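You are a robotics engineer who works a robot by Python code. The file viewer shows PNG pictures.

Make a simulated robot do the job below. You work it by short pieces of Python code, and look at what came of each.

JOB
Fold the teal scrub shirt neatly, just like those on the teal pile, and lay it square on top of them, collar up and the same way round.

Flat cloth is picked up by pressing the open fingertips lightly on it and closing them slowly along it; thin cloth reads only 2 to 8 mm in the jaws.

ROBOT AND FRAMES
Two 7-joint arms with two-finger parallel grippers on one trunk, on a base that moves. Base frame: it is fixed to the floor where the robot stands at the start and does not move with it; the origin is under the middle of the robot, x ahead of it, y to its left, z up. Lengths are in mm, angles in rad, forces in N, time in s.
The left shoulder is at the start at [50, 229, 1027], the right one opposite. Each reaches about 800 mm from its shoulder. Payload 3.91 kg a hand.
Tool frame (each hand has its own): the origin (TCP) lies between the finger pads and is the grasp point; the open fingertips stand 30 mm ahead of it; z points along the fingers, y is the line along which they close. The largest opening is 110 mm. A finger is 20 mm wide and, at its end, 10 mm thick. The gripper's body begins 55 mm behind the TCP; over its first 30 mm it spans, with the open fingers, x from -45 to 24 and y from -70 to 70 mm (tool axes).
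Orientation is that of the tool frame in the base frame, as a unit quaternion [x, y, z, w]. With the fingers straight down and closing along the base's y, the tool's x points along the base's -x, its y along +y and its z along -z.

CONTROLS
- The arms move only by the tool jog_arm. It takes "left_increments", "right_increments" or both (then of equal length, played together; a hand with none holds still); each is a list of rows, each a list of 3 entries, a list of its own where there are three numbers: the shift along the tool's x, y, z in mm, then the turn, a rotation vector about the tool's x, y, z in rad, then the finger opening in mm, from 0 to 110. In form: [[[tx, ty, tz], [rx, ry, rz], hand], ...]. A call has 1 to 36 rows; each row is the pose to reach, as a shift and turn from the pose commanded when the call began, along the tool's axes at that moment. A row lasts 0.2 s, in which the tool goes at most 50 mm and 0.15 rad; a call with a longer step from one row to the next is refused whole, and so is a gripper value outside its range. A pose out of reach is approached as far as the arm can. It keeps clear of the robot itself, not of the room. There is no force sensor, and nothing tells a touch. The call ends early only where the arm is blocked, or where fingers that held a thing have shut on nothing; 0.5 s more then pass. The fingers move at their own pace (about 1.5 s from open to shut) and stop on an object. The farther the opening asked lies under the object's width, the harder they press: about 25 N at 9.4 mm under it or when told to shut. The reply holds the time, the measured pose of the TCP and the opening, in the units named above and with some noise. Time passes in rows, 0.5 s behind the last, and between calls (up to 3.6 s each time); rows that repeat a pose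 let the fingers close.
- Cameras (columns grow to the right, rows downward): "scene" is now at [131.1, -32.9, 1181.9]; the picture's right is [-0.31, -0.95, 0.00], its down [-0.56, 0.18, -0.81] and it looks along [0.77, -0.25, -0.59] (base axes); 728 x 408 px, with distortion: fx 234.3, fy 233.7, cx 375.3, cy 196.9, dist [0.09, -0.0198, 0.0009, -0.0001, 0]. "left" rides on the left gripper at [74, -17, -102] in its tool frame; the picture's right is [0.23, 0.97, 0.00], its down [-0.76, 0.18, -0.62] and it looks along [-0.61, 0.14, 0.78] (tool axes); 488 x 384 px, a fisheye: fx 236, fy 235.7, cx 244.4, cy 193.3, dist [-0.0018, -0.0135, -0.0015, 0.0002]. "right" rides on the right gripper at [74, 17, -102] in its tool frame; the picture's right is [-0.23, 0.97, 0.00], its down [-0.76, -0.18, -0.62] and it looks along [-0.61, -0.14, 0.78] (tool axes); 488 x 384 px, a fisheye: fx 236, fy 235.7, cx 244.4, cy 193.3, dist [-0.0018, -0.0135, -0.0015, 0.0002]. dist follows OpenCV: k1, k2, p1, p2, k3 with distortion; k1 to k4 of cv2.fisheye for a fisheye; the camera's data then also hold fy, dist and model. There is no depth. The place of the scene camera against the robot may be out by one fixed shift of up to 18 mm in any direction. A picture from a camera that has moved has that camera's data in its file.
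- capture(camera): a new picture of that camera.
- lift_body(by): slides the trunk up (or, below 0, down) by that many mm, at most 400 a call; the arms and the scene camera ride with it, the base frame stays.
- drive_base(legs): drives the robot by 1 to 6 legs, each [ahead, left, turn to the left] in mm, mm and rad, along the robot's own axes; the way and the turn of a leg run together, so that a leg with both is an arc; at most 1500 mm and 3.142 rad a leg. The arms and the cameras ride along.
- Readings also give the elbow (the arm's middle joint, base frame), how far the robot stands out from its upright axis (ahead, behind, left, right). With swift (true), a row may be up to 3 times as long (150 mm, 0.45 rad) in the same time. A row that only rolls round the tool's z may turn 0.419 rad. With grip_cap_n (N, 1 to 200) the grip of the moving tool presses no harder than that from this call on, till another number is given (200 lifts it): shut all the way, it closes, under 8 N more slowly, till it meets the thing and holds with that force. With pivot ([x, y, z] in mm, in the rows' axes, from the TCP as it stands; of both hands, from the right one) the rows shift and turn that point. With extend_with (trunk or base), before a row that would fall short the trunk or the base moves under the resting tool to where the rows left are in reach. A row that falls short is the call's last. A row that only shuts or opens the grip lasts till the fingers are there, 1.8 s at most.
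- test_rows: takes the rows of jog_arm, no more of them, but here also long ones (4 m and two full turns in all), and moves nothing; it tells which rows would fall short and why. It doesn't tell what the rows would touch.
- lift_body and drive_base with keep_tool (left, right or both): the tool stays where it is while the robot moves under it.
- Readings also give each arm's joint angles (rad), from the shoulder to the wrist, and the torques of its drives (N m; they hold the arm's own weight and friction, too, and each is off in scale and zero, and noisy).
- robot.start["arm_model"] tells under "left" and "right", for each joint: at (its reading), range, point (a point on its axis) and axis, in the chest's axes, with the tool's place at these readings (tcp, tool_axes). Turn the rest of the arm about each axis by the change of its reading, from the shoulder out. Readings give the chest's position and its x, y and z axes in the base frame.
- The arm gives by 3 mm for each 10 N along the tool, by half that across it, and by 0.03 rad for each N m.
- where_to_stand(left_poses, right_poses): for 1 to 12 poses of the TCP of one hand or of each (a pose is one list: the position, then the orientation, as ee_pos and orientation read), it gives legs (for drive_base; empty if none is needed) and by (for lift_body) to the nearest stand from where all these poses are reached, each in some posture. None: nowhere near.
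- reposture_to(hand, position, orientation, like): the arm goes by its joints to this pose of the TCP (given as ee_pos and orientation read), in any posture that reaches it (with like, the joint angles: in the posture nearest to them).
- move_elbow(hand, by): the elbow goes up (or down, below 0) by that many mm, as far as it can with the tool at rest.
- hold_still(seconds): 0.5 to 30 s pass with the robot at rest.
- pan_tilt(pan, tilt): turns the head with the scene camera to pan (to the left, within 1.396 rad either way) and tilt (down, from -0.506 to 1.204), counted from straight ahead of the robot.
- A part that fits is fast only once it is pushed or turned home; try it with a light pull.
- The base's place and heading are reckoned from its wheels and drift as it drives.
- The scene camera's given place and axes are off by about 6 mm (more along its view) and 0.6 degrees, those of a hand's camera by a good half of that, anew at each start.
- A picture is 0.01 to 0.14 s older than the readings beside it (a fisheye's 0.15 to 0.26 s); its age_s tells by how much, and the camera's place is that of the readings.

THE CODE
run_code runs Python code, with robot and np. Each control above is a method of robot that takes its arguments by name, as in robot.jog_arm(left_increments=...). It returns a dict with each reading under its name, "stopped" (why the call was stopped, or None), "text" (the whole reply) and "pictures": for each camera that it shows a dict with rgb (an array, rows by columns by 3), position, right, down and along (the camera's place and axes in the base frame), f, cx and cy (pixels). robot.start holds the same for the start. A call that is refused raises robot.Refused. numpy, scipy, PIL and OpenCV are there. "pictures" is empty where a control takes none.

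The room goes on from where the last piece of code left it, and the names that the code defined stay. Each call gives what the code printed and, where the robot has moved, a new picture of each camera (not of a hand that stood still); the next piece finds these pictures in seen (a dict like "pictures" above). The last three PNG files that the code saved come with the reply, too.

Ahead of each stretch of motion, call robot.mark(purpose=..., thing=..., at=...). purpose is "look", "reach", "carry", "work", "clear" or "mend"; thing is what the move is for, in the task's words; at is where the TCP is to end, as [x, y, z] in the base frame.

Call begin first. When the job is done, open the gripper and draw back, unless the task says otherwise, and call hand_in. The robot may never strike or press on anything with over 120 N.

Request:
begin()

```text
The code runs in /workdir/runs/start0.
time: 0.0
left_ee_pos: [495.7, 106.8, 1123.4]
left_orientation: [0.004, 1.0, 0.001, 0.0]
left_gripper_width: 110.0
left_joint angles: [2.442, 0.211, -2.176, 1.079, -0.679, 1.719, -2.485]
left_joint torques: [13.32, -0.28, 3.77, -3.7, -0.09, 0.12, 0.06]
left_elbow: [256.0, 278.0, 1254.1]
right_ee_pos: [358.9, -319.2, 1041.2]
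right_orientation: [-0.001, 1.0, 0.003, 0.003]
right_gripper_width: 110.0
right_joint angles: [-0.188, 2.183, 0.541, 1.93, -0.902, 1.599, -2.541]
right_joint torques: [5.99, 6.88, 4.66, -3.64, 0.0, 0.0, 0.01]
right_elbow: [102.0, -477.0, 1206.9]
trunk travel left (down, up): [-247.0, 256.0]
robot x, y, heading: [4.0, -1.0, 0.002]
stands out: [540.0, 300.0, 360.0, 550.0]
chest position: [0.0, 0.0, 1027.1]
chest axes: [[1.0, 0.0, 0.0], [0.0, 1.0, 0.0], [0.0, 0.0, 1.0]]
head pan, tilt: [-0.312, 0.627]
at 0 s; pictures: scene, right, left
```

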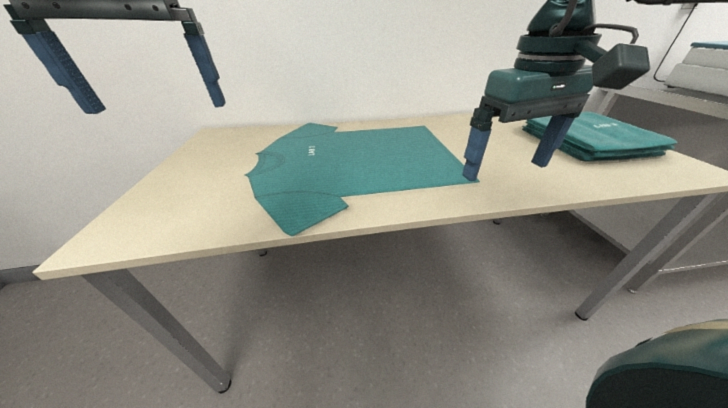

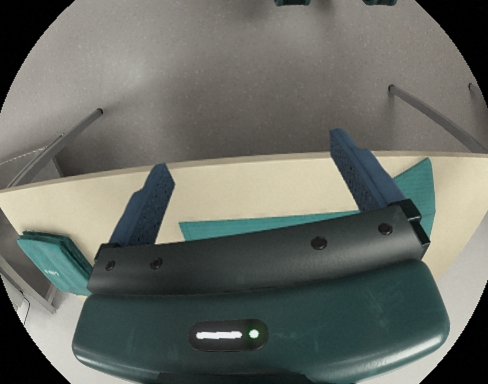

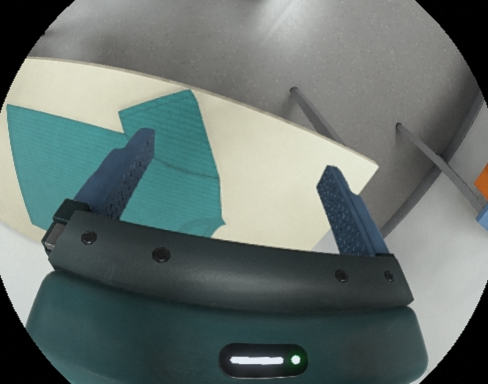

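```python
import numpy as np, cv2, json
from PIL import Image
s=robot.start
print(s.keys())
for k,v in s['pictures'].items():
    print(k,{a:(b if a!='rgb' else b.shape) for a,b in v.items()})
print(json.dumps(s['arm_model'],default=str)[:3000])
im=s['pictures']['scene']['rgb']
Image.fromarray(im).resize((728*2,408*2),Image.LANCZOS).save('a.png')
Image.fromarray(im[90:190,500:700]).resize((1400,700),Image.LANCZOS).save('b.png')
Image.fromarray(im[105:250,220:500]).resize((1400,725),Image.LANCZOS).save('c.png')
```

```text
dict_keys(['stopped', 'text', 'time', 'left_ee_pos', 'left_orientation', 'left_gripper_width', 'left_joint angles', 'left_joint torques', 'left_elbow', 'right_ee_pos', 'right_orientation', 'right_gripper_width', 'right_joint angles', 'right_joint torques', 'right_elbow', 'trunk travel left (down, up)', 'robot x, y, heading', 'stands out', 'chest position', 'chest axes', 'head pan, tilt', 'pictures', 'arm_model'])
scene {'position': array([ 131.1,  -32.9, 1181.9]), 'right': array([-0.3074, -0.9516,  0.    ]), 'down': array([-0.5575,  0.1801, -0.8104]), 'along': array([ 0.7712, -0.2491, -0.5859]), 'f': 234.3, 'cx': 375.3, 'cy': 196.9, 'fy': 233.7, 'dist': array([ 0.09  , -0.0198,  0.0009, -0.0001,  0.    ]), 'model': 'radial', 'age_s': 0.027, 'rgb': (408, 728, 3)}
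right {'position': array([ 283.9, -302.4, 1142.1]), 'right': array([0.2257, 0.9741, 0.0076]), 'down': array([ 0.7576, -0.1804,  0.6273]), 'along': array([ 0.6125, -0.1358, -0.7787]), 'f': 236.0, 'cx': 244.4, 'cy': 193.3, 'fy': 235.7, 'dist': array([-0.0018, -0.0135, -0.0015,  0.0002]), 'model': 'fisheye', 'age_s': 0.231, 'rgb': (384, 488, 3)}
left {'position': array([ 420.9,   90.9, 1225. ]), 'right': array([-0.2196,  0.9755,  0.0013]), 'down': array([0.7632, 0.1711, 0.6231]), 'along': array([ 0.6077,  0.1378, -0.7822]), 'f': 236.0, 'cx': 244.4, 'cy': 193.3, 'fy': 235.7, 'dist': array([-0.0018, -0.0135, -0.0015,  0.0002]), 'model': 'fisheye', 'age_s': 0.207, 'rgb': (384, 488, 3)}
{"left": {"at": [2.44172, 0.21153, -2.17695, 1.07914, -0.67911, 1.71845, -2.48587], "range": [[-1.15192, 2.96706], [-0.40143, 2.56563], [-2.56563, 2.56563], [0.03491, 2.51327], [-2.86234, 2.86234], [-2.00713, 2.00713], [-3.00197, 3.00197]], "point": [[50.0, 164.6, 0.0], [50.0, 229.0, 0.0], [108.6, 248.5, 69.6], [256.2, 278.0, 227.2], [336.9, 230.8, 256.6], [495.9, 106.5, 286.4], [495.9, 106.6, 231.4]], "axis": [[0.0, -1.0, 0.0], [-0.765, 0.0, 0.6441], [-0.6297, -0.2099, -0.7479], [0.5516, 0.557, -0.6208], [-0.7795, 0.6092, -0.146], [0.6157, 0.788, 0.0006], [0.0005, -0.0012, 1.0]], "slides": [false, false, false, false, false, false, false], "tcp": [495.8, 106.8, 96.4], "tool_axes": [[-1.0, 0.0076, 0.0005], [0.0076, 1.0, 0.0012], [-0.0005, 0.0012, -1.0]]}, "right": {"at": [-0.18867, 2.18411, 0.54105, 1.93068, -0.90251, 1.59959, -2.5419], "range": [[-1.15192, 2.96706], [-0.40143, 2.56563], [-2.56563, 2.56563], [0.03491, 2.51327], [-2.86234, 2.86234], [-2.00713, 2.00713], [-3.00197, 3.00197]], "point": [[50.0, -164.6, 0.0], [50.0, -229.0, 0.0], [60.0, -305.0, 52.6], [101.9, -476.6, 180.3], [189.5,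 -435.5, 196.3], [357.6, -320.2, 204.0], [357.9, -319.8, 149.0]], "axis": [[0.0, -1.0, 0.0], [-0.9823, 0.0, 0.1875], [0.1079, -0.8177, 0.5654], [-0.3745, 0.4934, 0.7851], [0.8239, 0.5654, 0.0377], [-0.5659, 0.8245, 0.0012], [0.0067, 0.0061, -1.0]], "slides": [false, false, false, false, false, false, false], "tcp": [358.8, -319.0, 14.0], "tool_axes": [[-1.0, -0.0017, -0.0067], [-0.0018, 1.0, 0.006], [0.0067, 0.0061, -1.0]]}}
at 0 s; pictures: a.png, b.png, c.png
```

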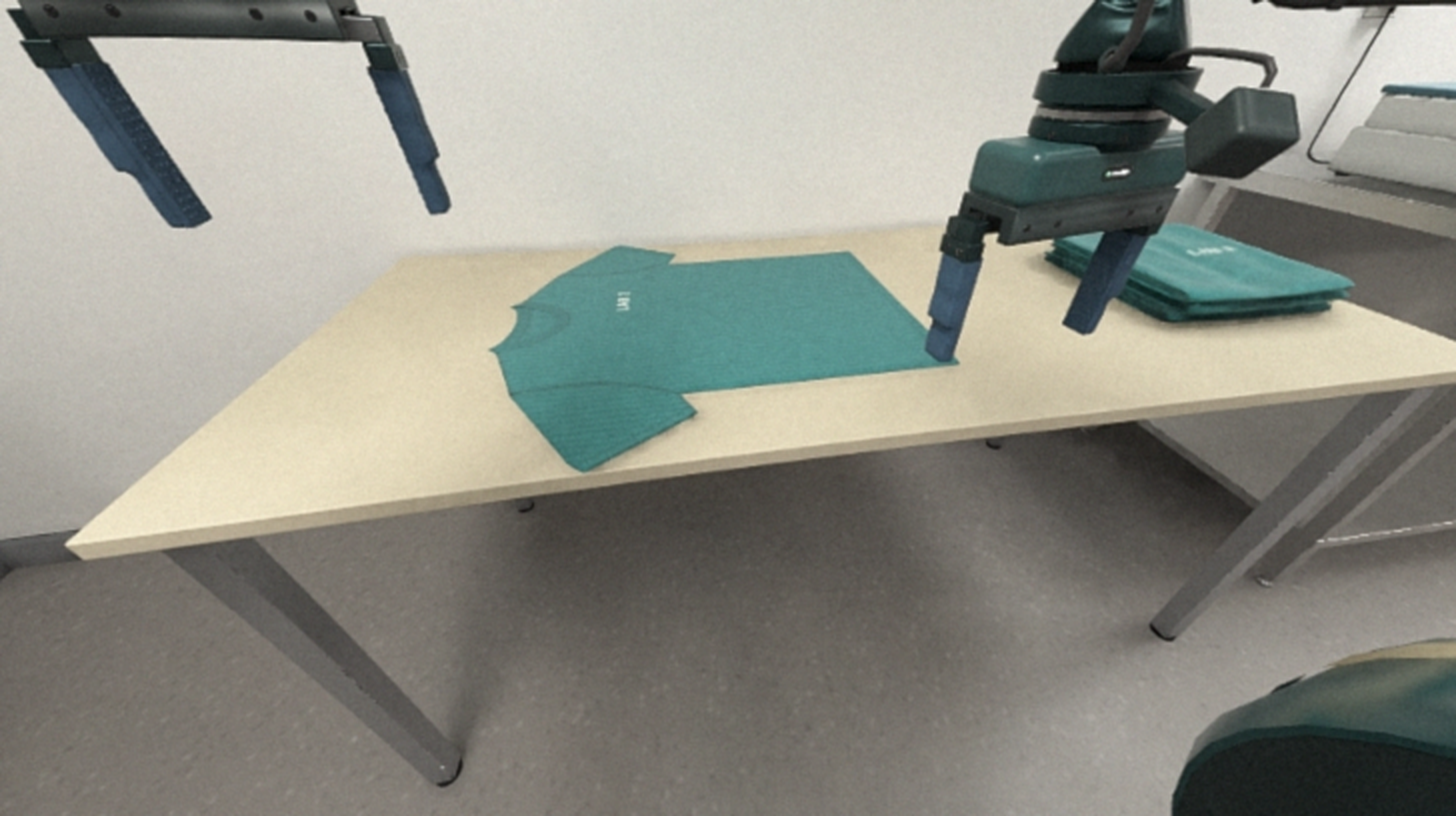

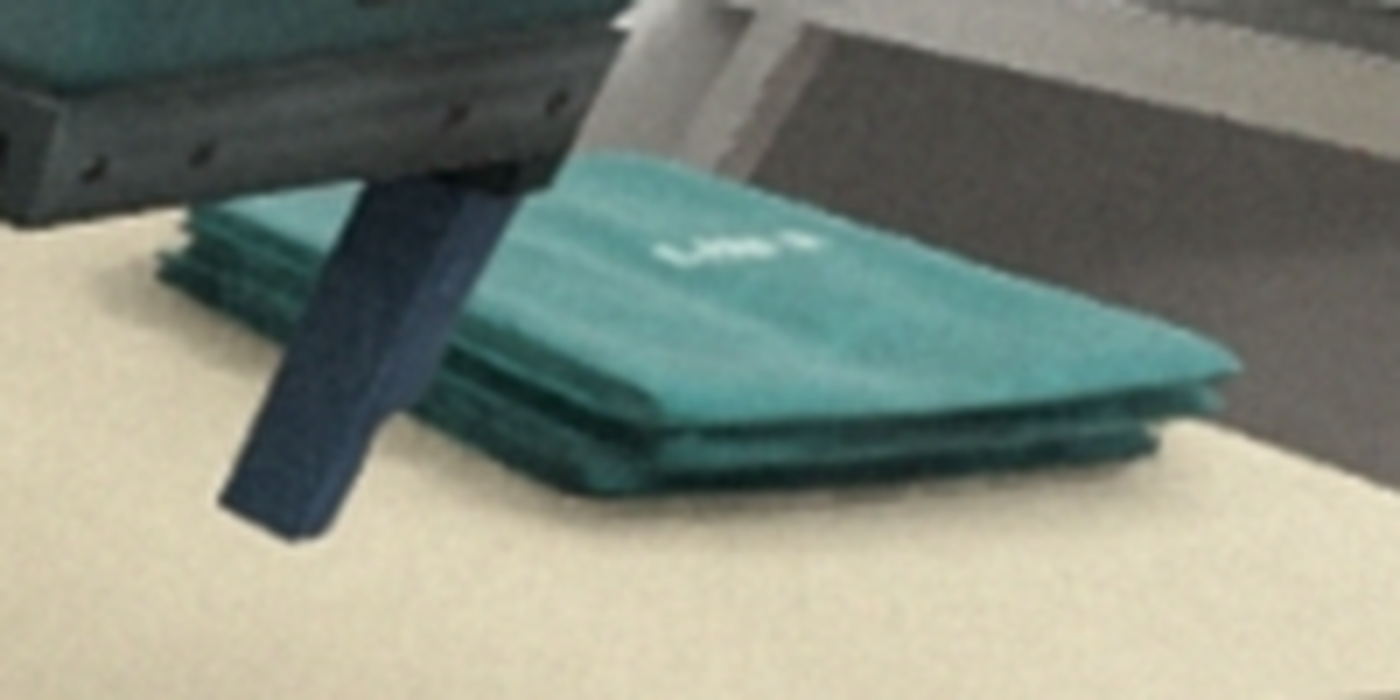

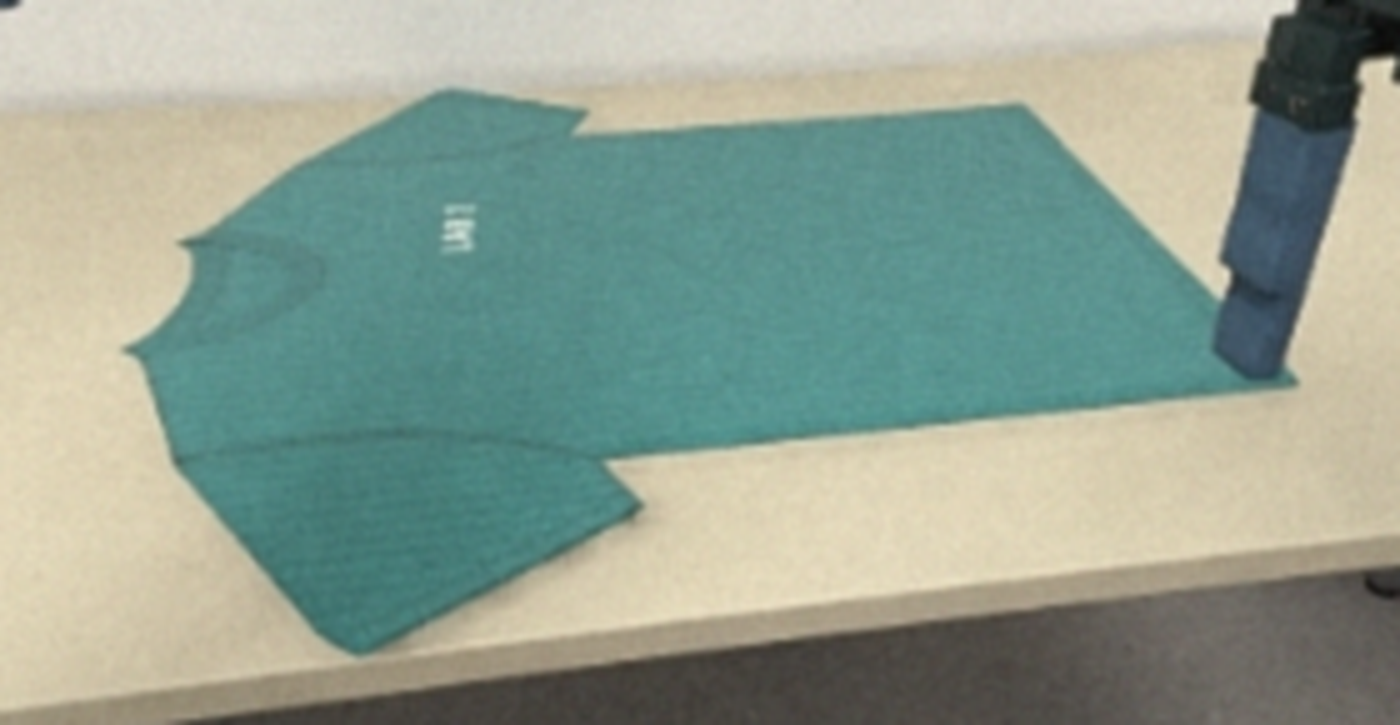

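```python
from scipy.spatial.transform import Rotation as R
def K(p): return np.array([[p['f'],0,p['cx']],[0,p.get('fy',p['f']),p['cy']],[0,0,1.]])
def ray(p,uv):
    uv=np.array(uv,float).reshape(-1,1,2)
    if p['model']=='fisheye':
        x=(uv[:,0,0]-p['cx'])/p['f']; y=(uv[:,0,1]-p['cy'])/p['fy']
        td=np.hypot(x,y); t=td.copy(); k=p['dist']
        for _ in range(20):
            t=td/(1+k[0]*t**2+k[1]*t**4+k[2]*t**6+k[3]*t**8)
        d=np.stack([np.sin(t)*x/np.maximum(td,1e-9),np.sin(t)*y/np.maximum(td,1e-9),np.cos(t)],1)
    else:
        n=cv2.undistortPointsIter(uv,K(p),np.array(p['dist']),None,None,(3,100,1e-9))[:,0]
        d=np.c_[n,np.ones(len(n))]
    M=np.array([p['right'],p['down'],p['along']])
    d=d@M
    return d/np.linalg.norm(d,axis=1,keepdims=True)
def proj(p,X):
    X=np.array(X,float).reshape(-1,3)
    M=np.array([p['right'],p['down'],p['along']])
    c=(X-p['position'])@M.T
    k=p['dist']
    if p['model']=='fisheye':
        r=np.hypot(c[:,0],c[:,1]); t=np.arctan2(r,c[:,2])
        td=t*(1+k[0]*t**2+k[1]*t**4+k[2]*t**6+k[3]*t**8)
        x=td*c[:,0]/np.maximum(r,1e-9); y=td*c[:,1]/np.maximum(r,1e-9)
        bad=t>1.5
    else:
        z=np.maximum(c[:,2],1e-6)
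        a=c[:,0]/z;b=c[:,1]/z;r2=a*a+b*b
        g=1+k[0]*r2+k[1]*r2**2+k[4]*r2**3
        x=a*g+2*k[2]*a*b+k[3]*(r2+2*a*a); y=b*g+k[2]*(r2+2*b*b)+2*k[3]*a*b
        bad=(r2>4)|(c[:,2]<=0)
    o=np.c_[p['f']*x+p['cx'],p['fy']*y+p['cy']]
    o[bad]=-1e4
    return o
def onz(p,uv,z):
    d=ray(p,uv); return p['position']+d*((z-p['position'][2])/d[:,2])[:,None]
def tri(obs):
    A=np.zeros((3,3));b=np.zeros(3)
    for p,uv in obs:
        d=ray(p,uv)[0];P=np.eye(3)-np.outer(d,d);A+=P;b+=P@p['position']
    X=np.linalg.solve(A,b)
    return X,[np.round(proj(p,X)[0]-uv,1) for p,uv in obs]
def ortho(p,z,x0,x1,y0,y1,sc=1.0,grid=100):
    # picture: up = +x, right = -y
    xs=np.arange(x1,x0,-1/sc);ys=np.arange(y1,y0,-1/sc)
    X,Y=np.meshgrid(xs,ys,indexing='ij')
    uv=proj(p,np.c_[X.ravel(),Y.ravel(),np.full(X.size,z)]).astype(np.float32)
    o=cv2.remap(p['rgb'],uv[:,0].reshape(X.shape),uv[:,1].reshape(X.shape),cv2.INTER_CUBIC)
    o=np.ascontiguousarray(o)
    if grid:
        ov=o.copy()
        for x in range(int(np.ceil(x0/grid)*grid),int(x1),grid):
            r=int(round((x1-x)*sc));cv2.line(ov,(0,r),(o.shape[1],r),(255,0,0),1);cv2.putText(o,str(x),(2,r-2),0,0.45,(255,255,0),1);cv2.putText(ov,str(x),(2,r-2),0,0.45,(255,255,0),1)
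        for y in range(int(np.ceil(y0/grid)*grid),int(y1),grid):
            c=int(round((y1-y)*sc));cv2.line(ov,(c,0),(c,o.shape[0]),(255,0,0),1);cv2.putText(o,str(y),(c+2,12),0,0.45,(255,255,0),1);cv2.putText(ov,str(y),(c+2,12),0,0.45,(255,255,0),1)
        o=cv2.addWeighted(o,0.7,ov,0.3,0)
    return o
def save(a,n): Image.fromarray(a).save(n)
def zoom(p,u0,u1,v0,v1,k,n):
    Image.fromarray(p['rgb'][v0:v1,u0:u1]).resize(((u1-u0)*k,(v1-v0)*k),Image.LANCZOS).save(n)
def avgcap(cam,n=6):
    ps=[robot.capture(camera=cam)['pictures'][cam] for _ in range(n)]
    p=dict(ps[-1]);p['rgb']=np.mean([q['rgb'].astype(float) for q in ps],0).round().astype(np.uint8)
    return p
S0=avgcap('scene');L0=avgcap('left');R0=avgcap('right')
zoom(L0,0,488,0,384,3,'a.png');zoom(R0,0,488,0,384,3,'b.png');zoom(S0,220,500,105,250,5,'c.png')
```

```text
at 0 s; pictures: a.png, b.png, c.png
```

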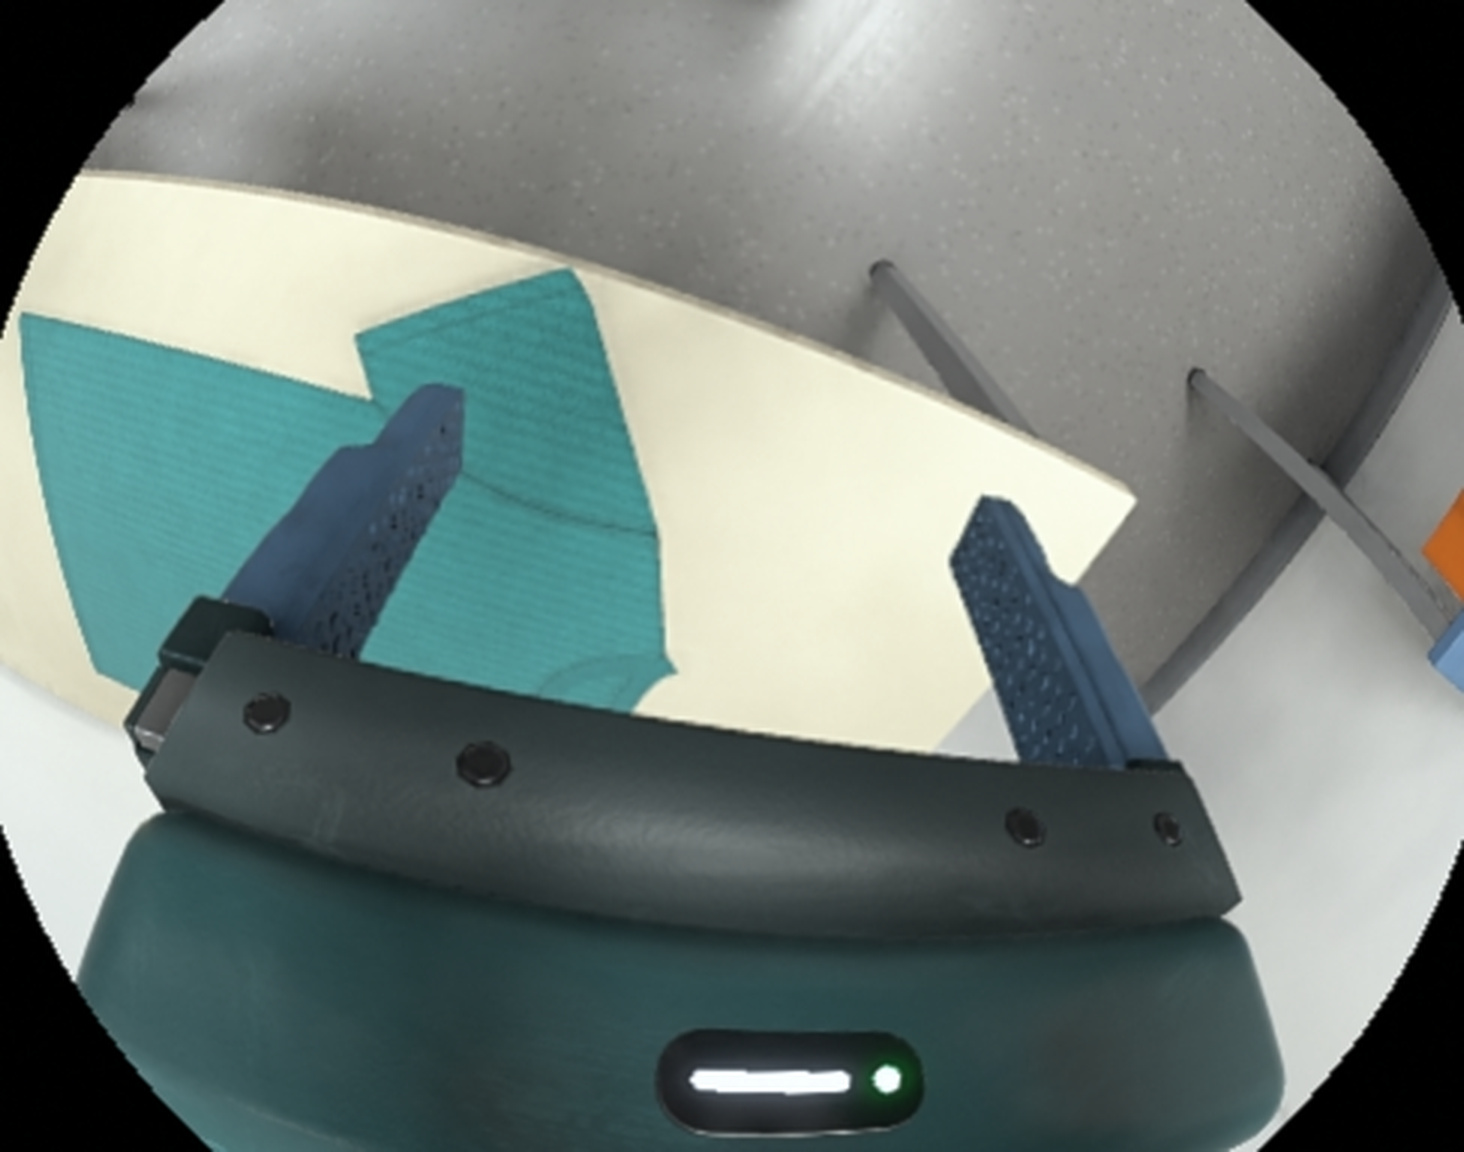

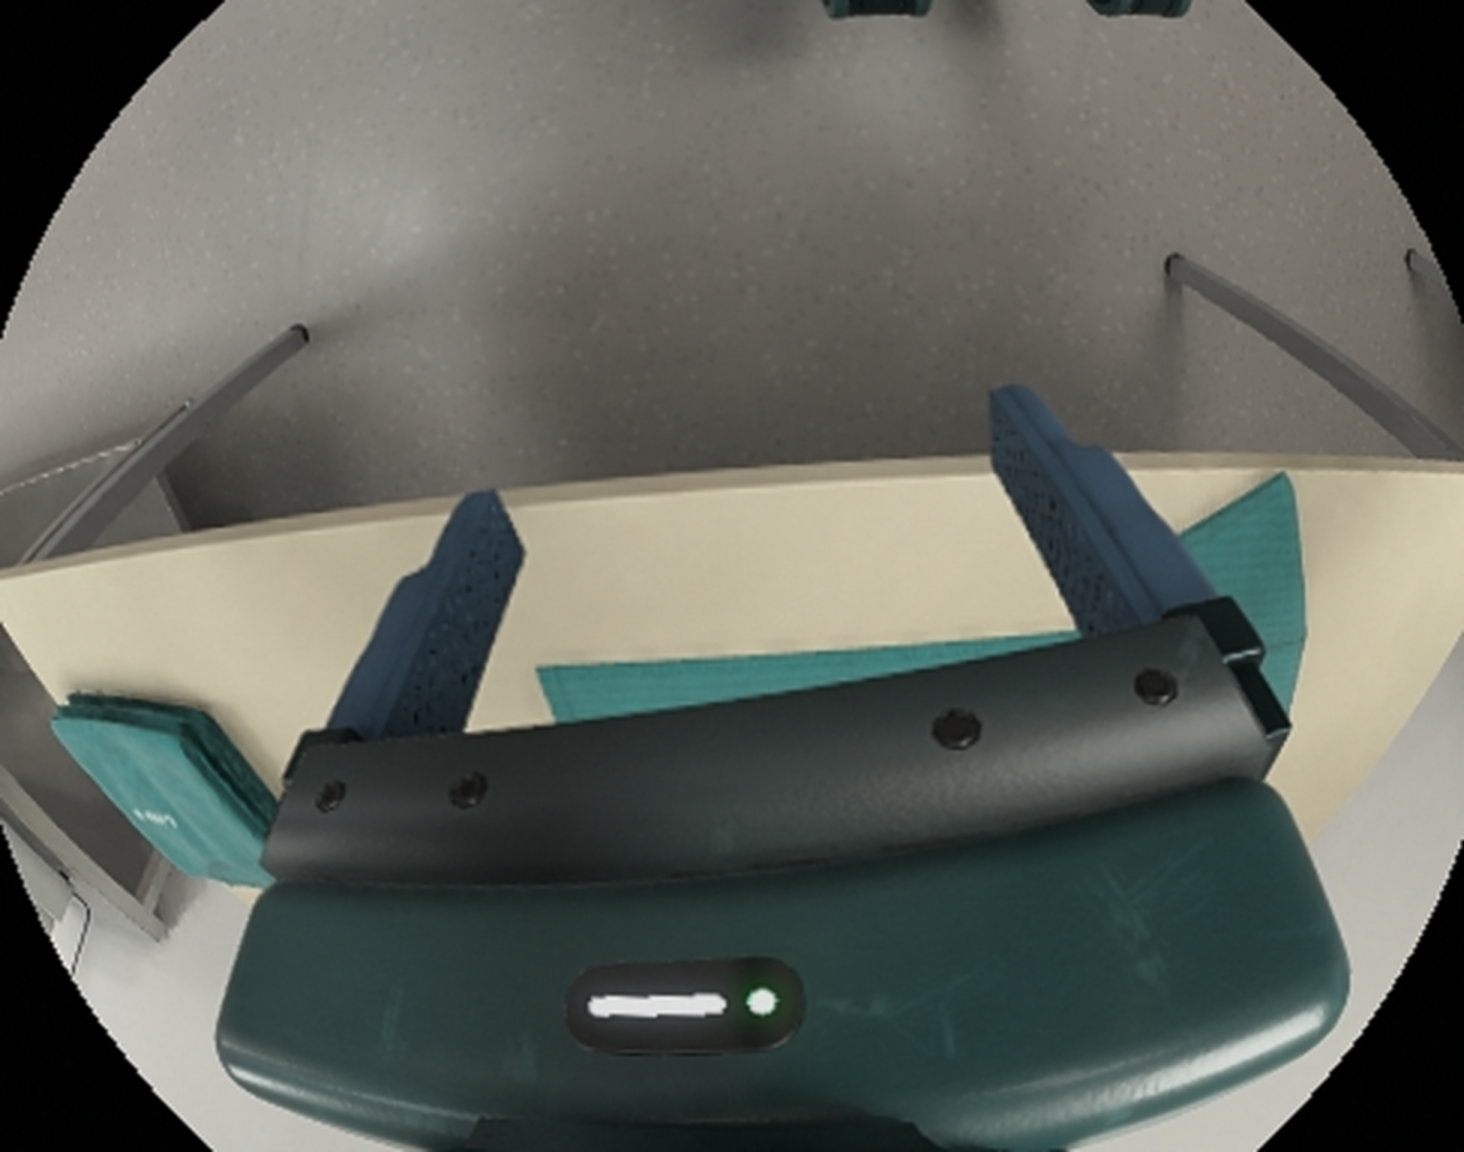

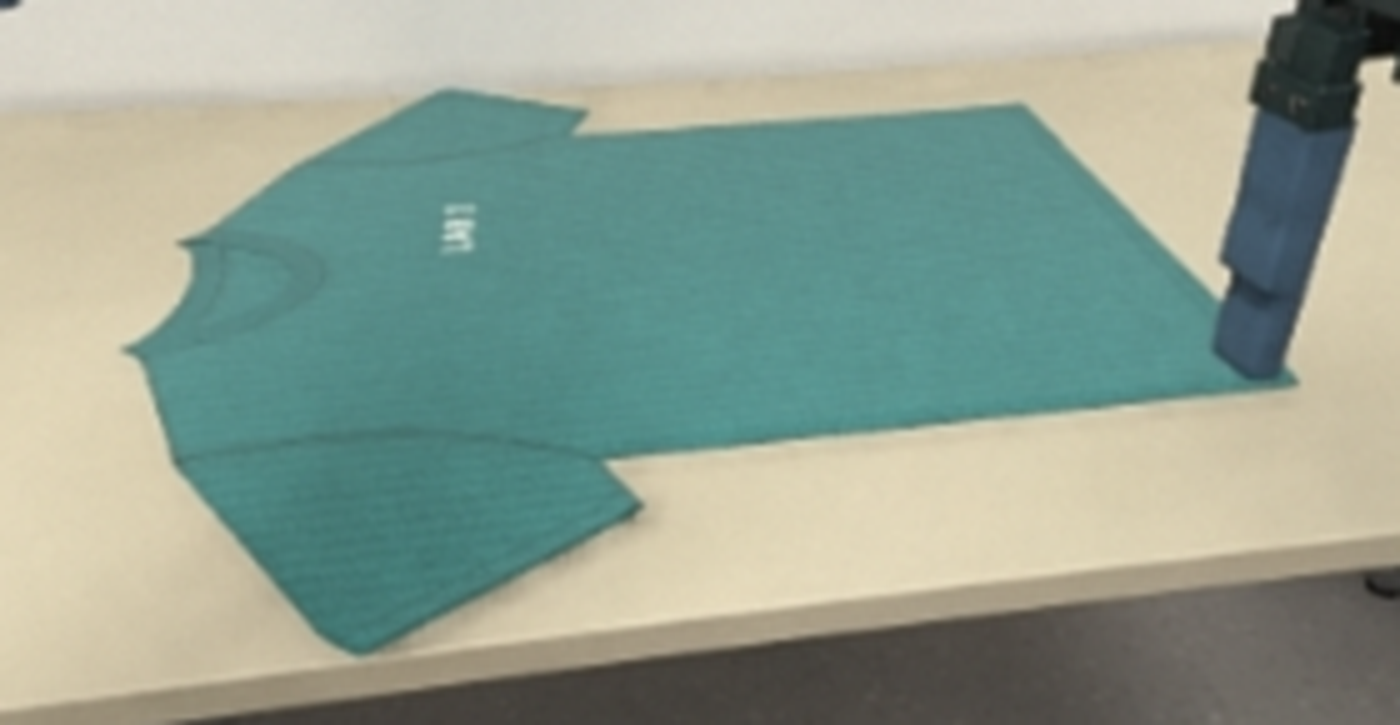

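```python
def c5(u,v): return np.array([220+u/5-0.5,105+v/5-0.5])
def c3(u,v): return np.array([u/3-0.5,v/3-0.5])
def c2(u,v): return np.array([u/2-0.5,v/2-0.5])
pts={'hemnear':[(S0,c5(1298,383)),(L0,c3(21,313)),(R0,c3(537,667))],
'armpit':[(S0,c5(607,460)),(L0,c3(371,401))],
'cuffin':[(S0,c5(642,508)),(L0,c3(356,336))],
'cuffout':[(S0,c5(360,656)),(L0,c3(570,267)),(R0,c3(1284,472))],
'neck':[(S0,c5(122,349)),(L0,c3(678,672))],
'shoulder':[(S0,c5(176,463)),(L0,c3(657,535)),(R0,c3(1306,636))],
'hemfar':[(S0,c5(1023,103)),(L0,c3(98,672))],
'tablecorner':[(S0,c2(66,544)),(L0,c3(1136,499))],
'legfoot':[(S0,c2(447,775)),(L0,c3(881,268)),(R0,c3(1172,265))]}
for k,o in pts.items():
    X,e=tri(o);print(k,X.round(),e)
print(tri([(L0,c3(21,313)),(R0,c3(537,667))]),tri([(L0,c3(570,267)),(R0,c3(1284,472))]),tri([(L0,c3(657,535)),(R0,c3(1306,636))]))
```

```text
hemnear [ 581. -497.  823.] [array([3.7, 0.5]), array([0.7, 0.4]), array([3.3, 1.4])]
armpit [ 632. -103.  826.] [array([ 0.9, -1. ]), array([ 1.7, -0.7])]
cuffin [ 586. -112.  827.] [array([ 1.2, -1.3]), array([ 2.1, -0.9])]
cuffout [533.  21. 815.] [array([ 2.8, -0.4]), array([1.6, 1.3]), array([ 1.2, -0.8])]
neck [830. 141. 826.] [array([ 1.6, -0.9]), array([ 1.9, -0.6])]
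shoulder [711. 105. 816.] [array([ 2.7, -0.7]), array([2. , 0.6]), array([ 0.6, -0.7])]
hemfar [1011. -535.  842.] [array([ 0.1, -0.3]), array([ 0.3, -0.2])]
tablecorner [598. 454. 806.] [array([ 2.6, -0.3]), array([1. , 0.1])]
legfoot [623. 388.  76.] [array([ 2.6, -1.1]), array([0.9, 0.4]), array([ 0.4, -0.3])]
(array([ 580.5295825 , -505.23782244,  818.72052125]), [array([ 0.2, -0.3]), array([-0.1,  0.4])]) (array([532.43476415,  17.11253654, 815.70627209]), [array([-0.5,  0.7]), array([ 0.2, -0.7])]) (array([708.77761949, 100.05503278, 818.11581124]), [array([-0.1,  0.2]), array([ 0. , -0.2])])
at 0 s; pictures: none, as the robot has not moved
```

```python
from scipy.optimize import least_squares
def adj(p,dv):
    q=dict(p);M=np.array([p['right'],p['down'],p['along']])
    M2=R.from_rotvec(dv[3:6]).as_matrix().T@M
    q['right'],q['down'],q['along']=M2
    q['position']=p['position']+dv[:3]
    return q
names=[k for k in pts if k!='legfoot']
X0={k:tri(pts[k])[0] for k in pts}
def res(v):
    cams={id(S0):adj(S0,v[0:6]),id(L0):adj(L0,v[6:12]),id(R0):adj(R0,v[12:18])}
    h=v[18];r=[]
    for i,k in enumerate(names):
        X=[v[19+2*i],v[20+2*i],h-(3 if k=='tablecorner' else 0)]
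        for p,uv in pts[k]: r+=list((proj(cams[id(p)],X)[0]-uv)/0.5)
    X=v[-3:]
    for p,uv in pts['legfoot']: r+=list((proj(cams[id(p)],X)[0]-uv)/1.5)
    r+=list(v[0:3]/10)+list(v[3:6]/0.007)+list(v[6:9]/3)+list(v[9:12]/0.005)+list(v[12:15]/3)+list(v[15:18]/0.005)
    return np.array(r)
v0=np.r_[np.zeros(18),817,np.concatenate([X0[k][:2] for k in names]),X0['legfoot']]
o=least_squares(res,v0,x_scale='jac');v=o.x
np.set_printoptions(suppress=True,precision=3,linewidth=150)
print(v[:6],v[6:12],v[12:18],v[18],o.cost,v[-3:])
for i,k in enumerate(names): print(k,v[19+2*i:21+2*i].round())
dS=v[:6].copy();H=v[18]
S0a=adj(S0,dS)
save(ortho(S0a,H,400,1400,-1300,550,0.8),'a.png')
```

```text
[-3.779 -6.926  4.482 -0.007  0.005  0.009] [ 0.514  0.225 -0.818 -0.002  0.003 -0.001] [-0.174  0.398  0.415  0.    -0.001 -0.004] 814.0879945922671 5.654790123151696 [626.614 397.251  56.526]
hemnear [ 585. -508.]
armpit [ 642. -111.]
cuffin [ 595. -121.]
cuffout [533.  19.]
neck [846. 140.]
shoulder [712. 103.]
hemfar [1059. -581.]
tablecorner [597. 448.]
at 0 s; pictures: a.png
```

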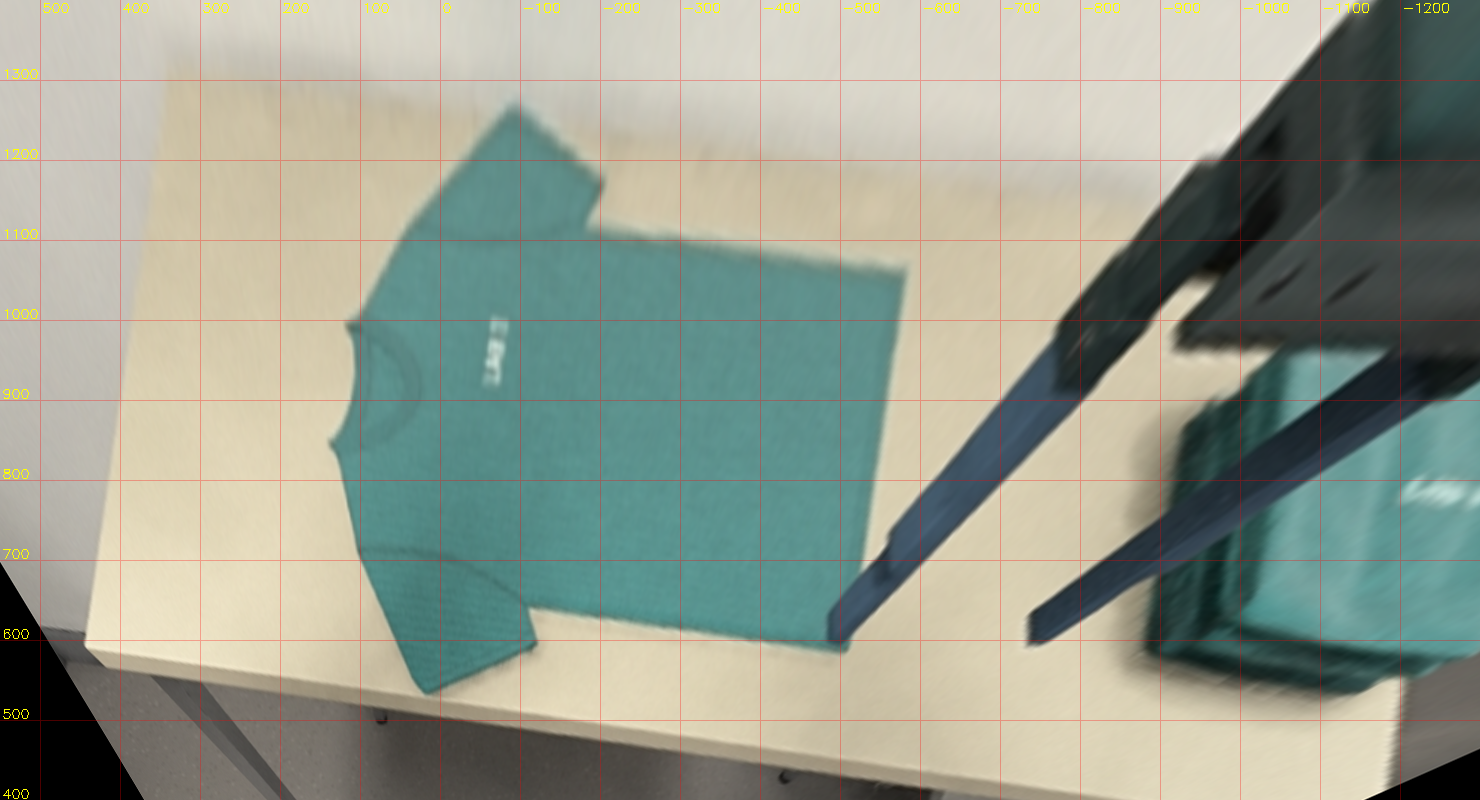

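```python
print(onz(R0,[c3(830,15),c3(930,15),c3(1100,12),c3(1190,12)],60))
e=onz(S0a,[c2(66,544),c2(400,492),c2(800,437),c2(1200,396),c2(1450,371)],H-3);print(e)
R0a=adj(R0,v[12:18]);L0a=adj(L0,v[6:12])
e2=onz(R0a,[c3(20,577),c3(300,538),c3(700,492),c3(900,478),c3(1200,468),c3(1440,474)],H-3);print(e2)
print(np.polyfit(e[:,1],e[:,0],1),np.polyfit(e2[:,1],e2[:,0],1))
zoom(S0,500,700,90,190,7,'a.png');zoom(R0,0,120,215,320,10,'b.png')
help(robot.where_to_stand) if False else None
print([m for m in dir(robot) if not m.startswith('_')])
```

```text
[[ 174.151 -131.78    60.   ]
 [ 189.952   13.048   60.   ]
 [ 184.555  296.035   60.   ]
 [ 166.069  478.461   60.   ]]
[[  596.907   447.951   811.088]
 [  569.334   194.082   811.088]
 [  513.087  -228.156   811.088]
 [  429.226  -737.815   811.088]
 [  371.991 -1081.92    811.088]]
[[  381.456 -1034.599   811.088]
 [  444.253  -628.675   811.088]
 [  478.518  -364.584   811.088]
 [  493.552  -255.054   811.088]
 [  521.51    -57.081   811.088]
 [  565.381   233.877   811.088]]
[  0.149 537.869] [  0.143 531.076]
['Refused', 'start']
at 0 s; pictures: a.png, b.png
```

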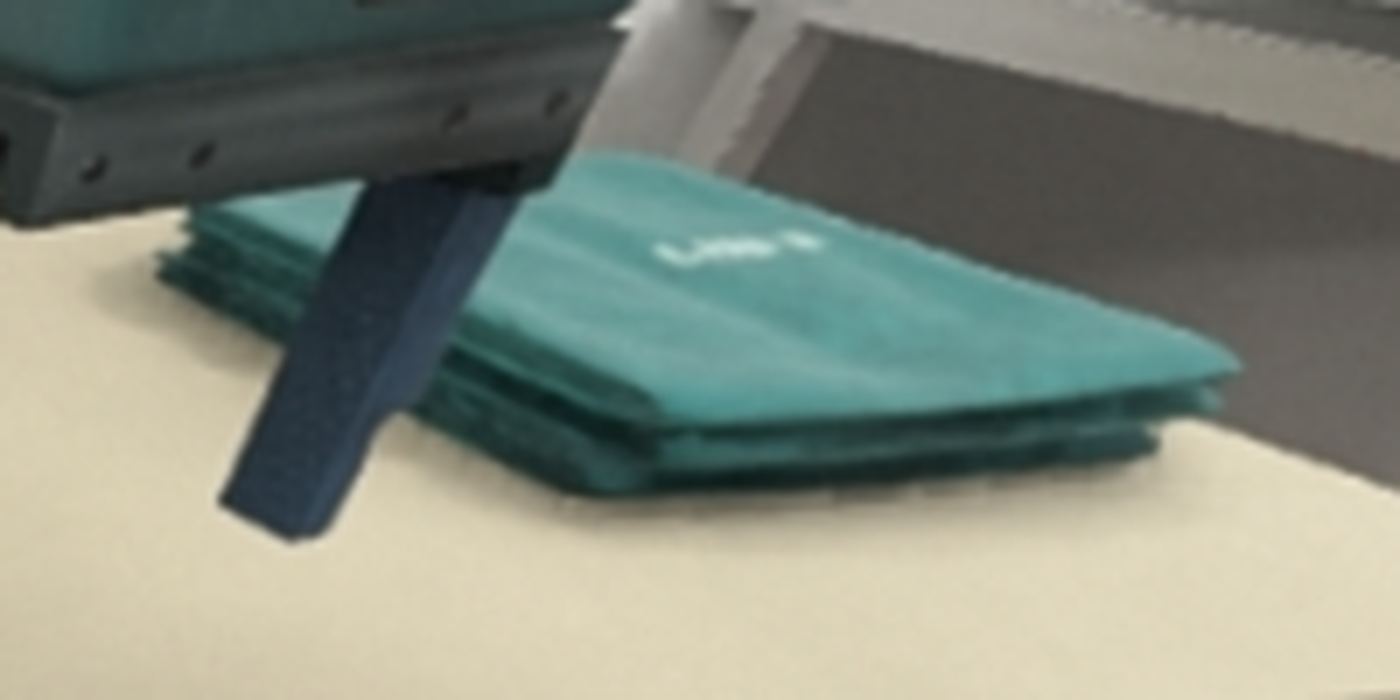

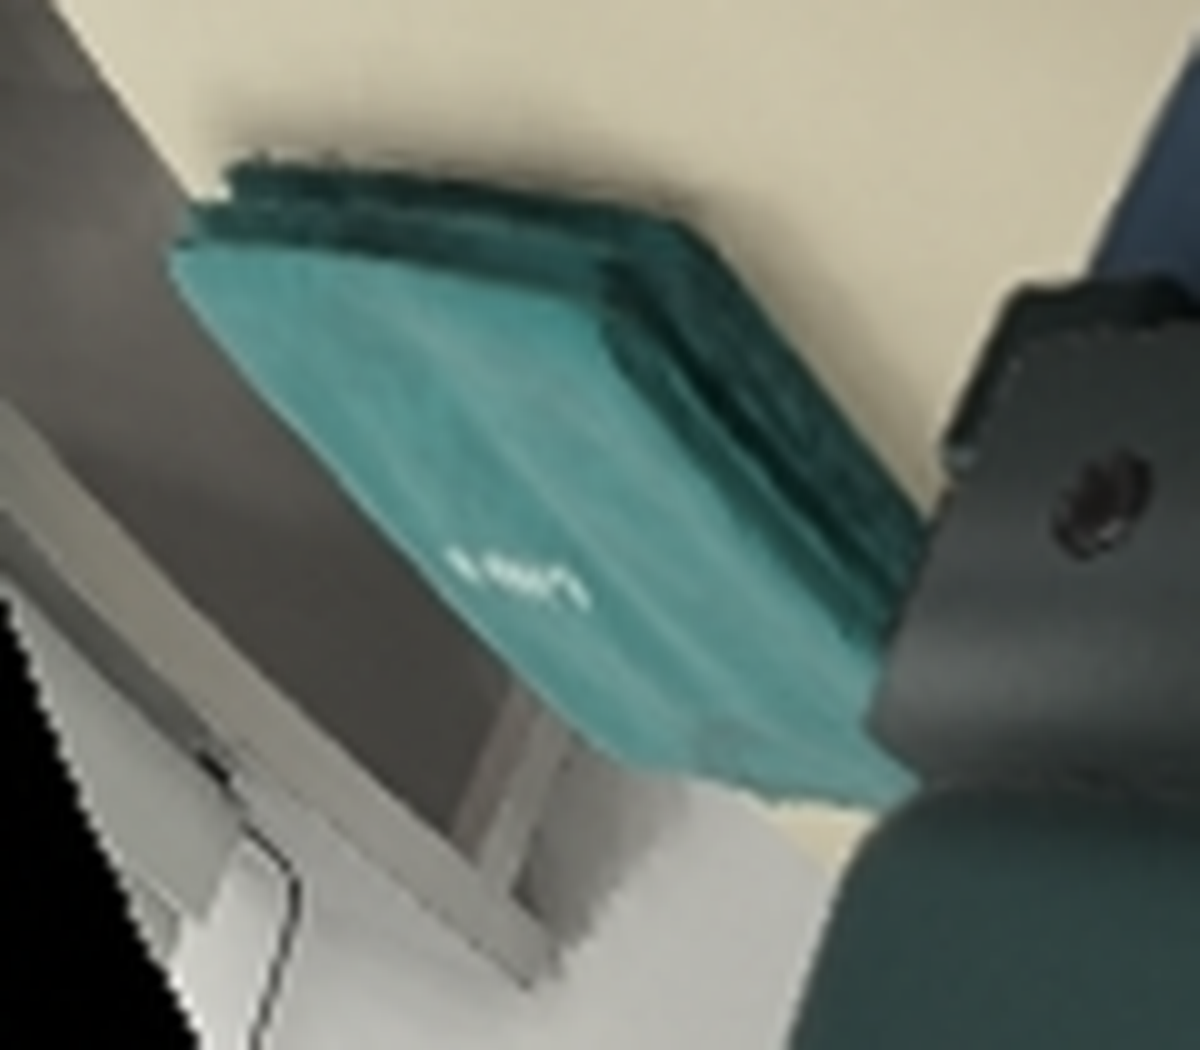

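```python
import time
TH=-0.145
U=np.array([np.cos(TH),np.sin(TH),0]);W=np.array([-np.sin(TH),np.cos(TH),0]);Z=np.array([0,0,1.])
TB=np.array([U,W,Z]).T   # table -> base
def t2b(p): return np.array(p,float)@TB.T
def b2t(p): return np.array(p,float)@TB
def camT(p):
    q=dict(p)
    for k in ('position','right','down','along'): q[k]=b2t(p[k])
    return q
def show(r):
    print('stopped',r['stopped'],'t',r['time'],'base',r['robot x, y, heading'],'chest',r['chest position'],'out',r['stands out'])
    for h in('left','right'):
        Rm=TB.T@R.from_quat(r[h+'_orientation']).as_matrix()
        print(h,b2t(r[h+'_ee_pos']).round(1),'z',Rm[:,2].round(2),'y',Rm[:,1].round(2),'w',r[h+'_gripper_width'],'q',np.round(r[h+'_joint angles'],2),'el',b2t(r[h+'_elbow']).round())
goal=t2b([248,-80,0]);print(goal)
# arc leg: way given along the robot's own axes, so use the mid heading
d=R.from_euler('z',-TH/2).apply(goal-np.array([4,-1,0]))
print(d)
robot.mark(purpose='reach',thing='teal scrub shirt',at=t2b([700,100,1100]).round().tolist())
r=robot.drive_base(legs=[[float(d[0]),float(d[1]),TH-0.002]]);show(r)
robot.mark(purpose='look',thing='teal pile',at=list(r['right_ee_pos']))
r=robot.lift_body(by=150);show(r)
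r=robot.pan_tilt(pan=-0.85,tilt=0.6);show(r)
```

```text
[ 233.838 -114.995    0.   ]
[237.492 -97.046   0.   ]
stopped None t 1.7 base [234.1, -113.6, -0.15] chest [233.1, -116.0, 1026.9] out [540.0, 300.0, 350.0, 550.0]
left [ 744.6   21.6 1122.4] z [-0.  0. -1.] y [0.02 1.   0.  ] w 110.0 q [ 2.44  0.21 -2.18  1.08 -0.68  1.72 -2.49] el [ 505.  195. 1254.]
right [ 603.8 -402.9 1040.1] z [ 0.    0.01 -1.  ] y [0.01 1.   0.01] w 110.0 q [-0.19  2.18  0.54  1.93 -0.9   1.6  -2.54] el [ 344. -558. 1207.]
stopped None t 4.1 base [234.1, -113.6, -0.15] chest [232.0, -115.0, 1176.9] out [540.0, 300.0, 360.0, 550.0]
left [ 742.9   22.6 1272.7] z [-0.  0. -1.] y [0.02 1.   0.  ] w 110.0 q [ 2.44  0.21 -2.18  1.08 -0.68  1.72 -2.48] el [ 505.  196. 1404.]
right [ 602.7 -402.1 1189.8] z [ 0.01  0.01 -1.  ] y [0.01 1.   0.01] w 110.0 q [-0.19  2.18  0.54  1.93 -0.9   1.6  -2.54] el [ 344. -558. 1357.]
stopped None t 5.5 base [234.1, -113.6, -0.15] chest [231.9, -114.9, 1177.0] out [540.0, 300.0, 360.0, 550.0]
left [ 742.7   22.4 1273.3] z [-0.  0. -1.] y [0.02 1.   0.  ] w 110.0 q [ 2.44  0.21 -2.18  1.08 -0.68  1.72 -2.48] el [ 504.  196. 1404.]
right [ 602.3 -402.3 1190.7] z [ 0.01  0.   -1.  ] y [0.01 1.   0.  ] w 110.0 q [-0.19  2.18  0.54  1.93 -0.9   1.6  -2.54] el [ 344. -558. 1357.]
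at 6 s; pictures: scene, right, left
```

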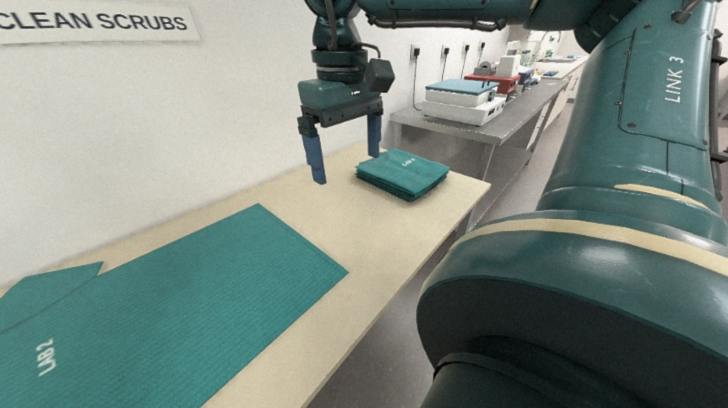

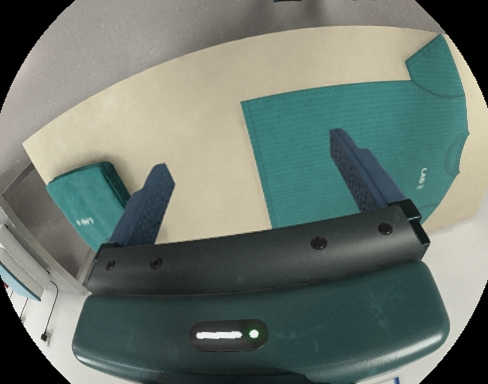

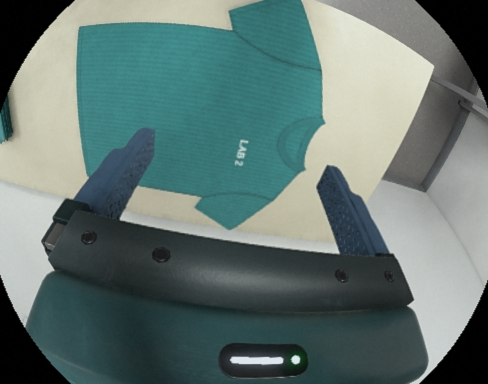

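```python
S1=avgcap('scene',12);L1=avgcap('left',8);R1=avgcap('right',12)
zoom(S1,345,460,138,212,12,'a.png');zoom(R1,35,145,150,260,9,'b.png');zoom(L1,60,350,0,245,5,'c.png')
for p in (S1,L1,R1): print(camT(p)['position'])
```

```text
[ 346.167 -162.183 1334.5  ]
[ 667.49     7.021 1375.   ]
[ 527.681 -385.095 1292.1  ]
at 6 s; pictures: a.png, b.png, c.png
```

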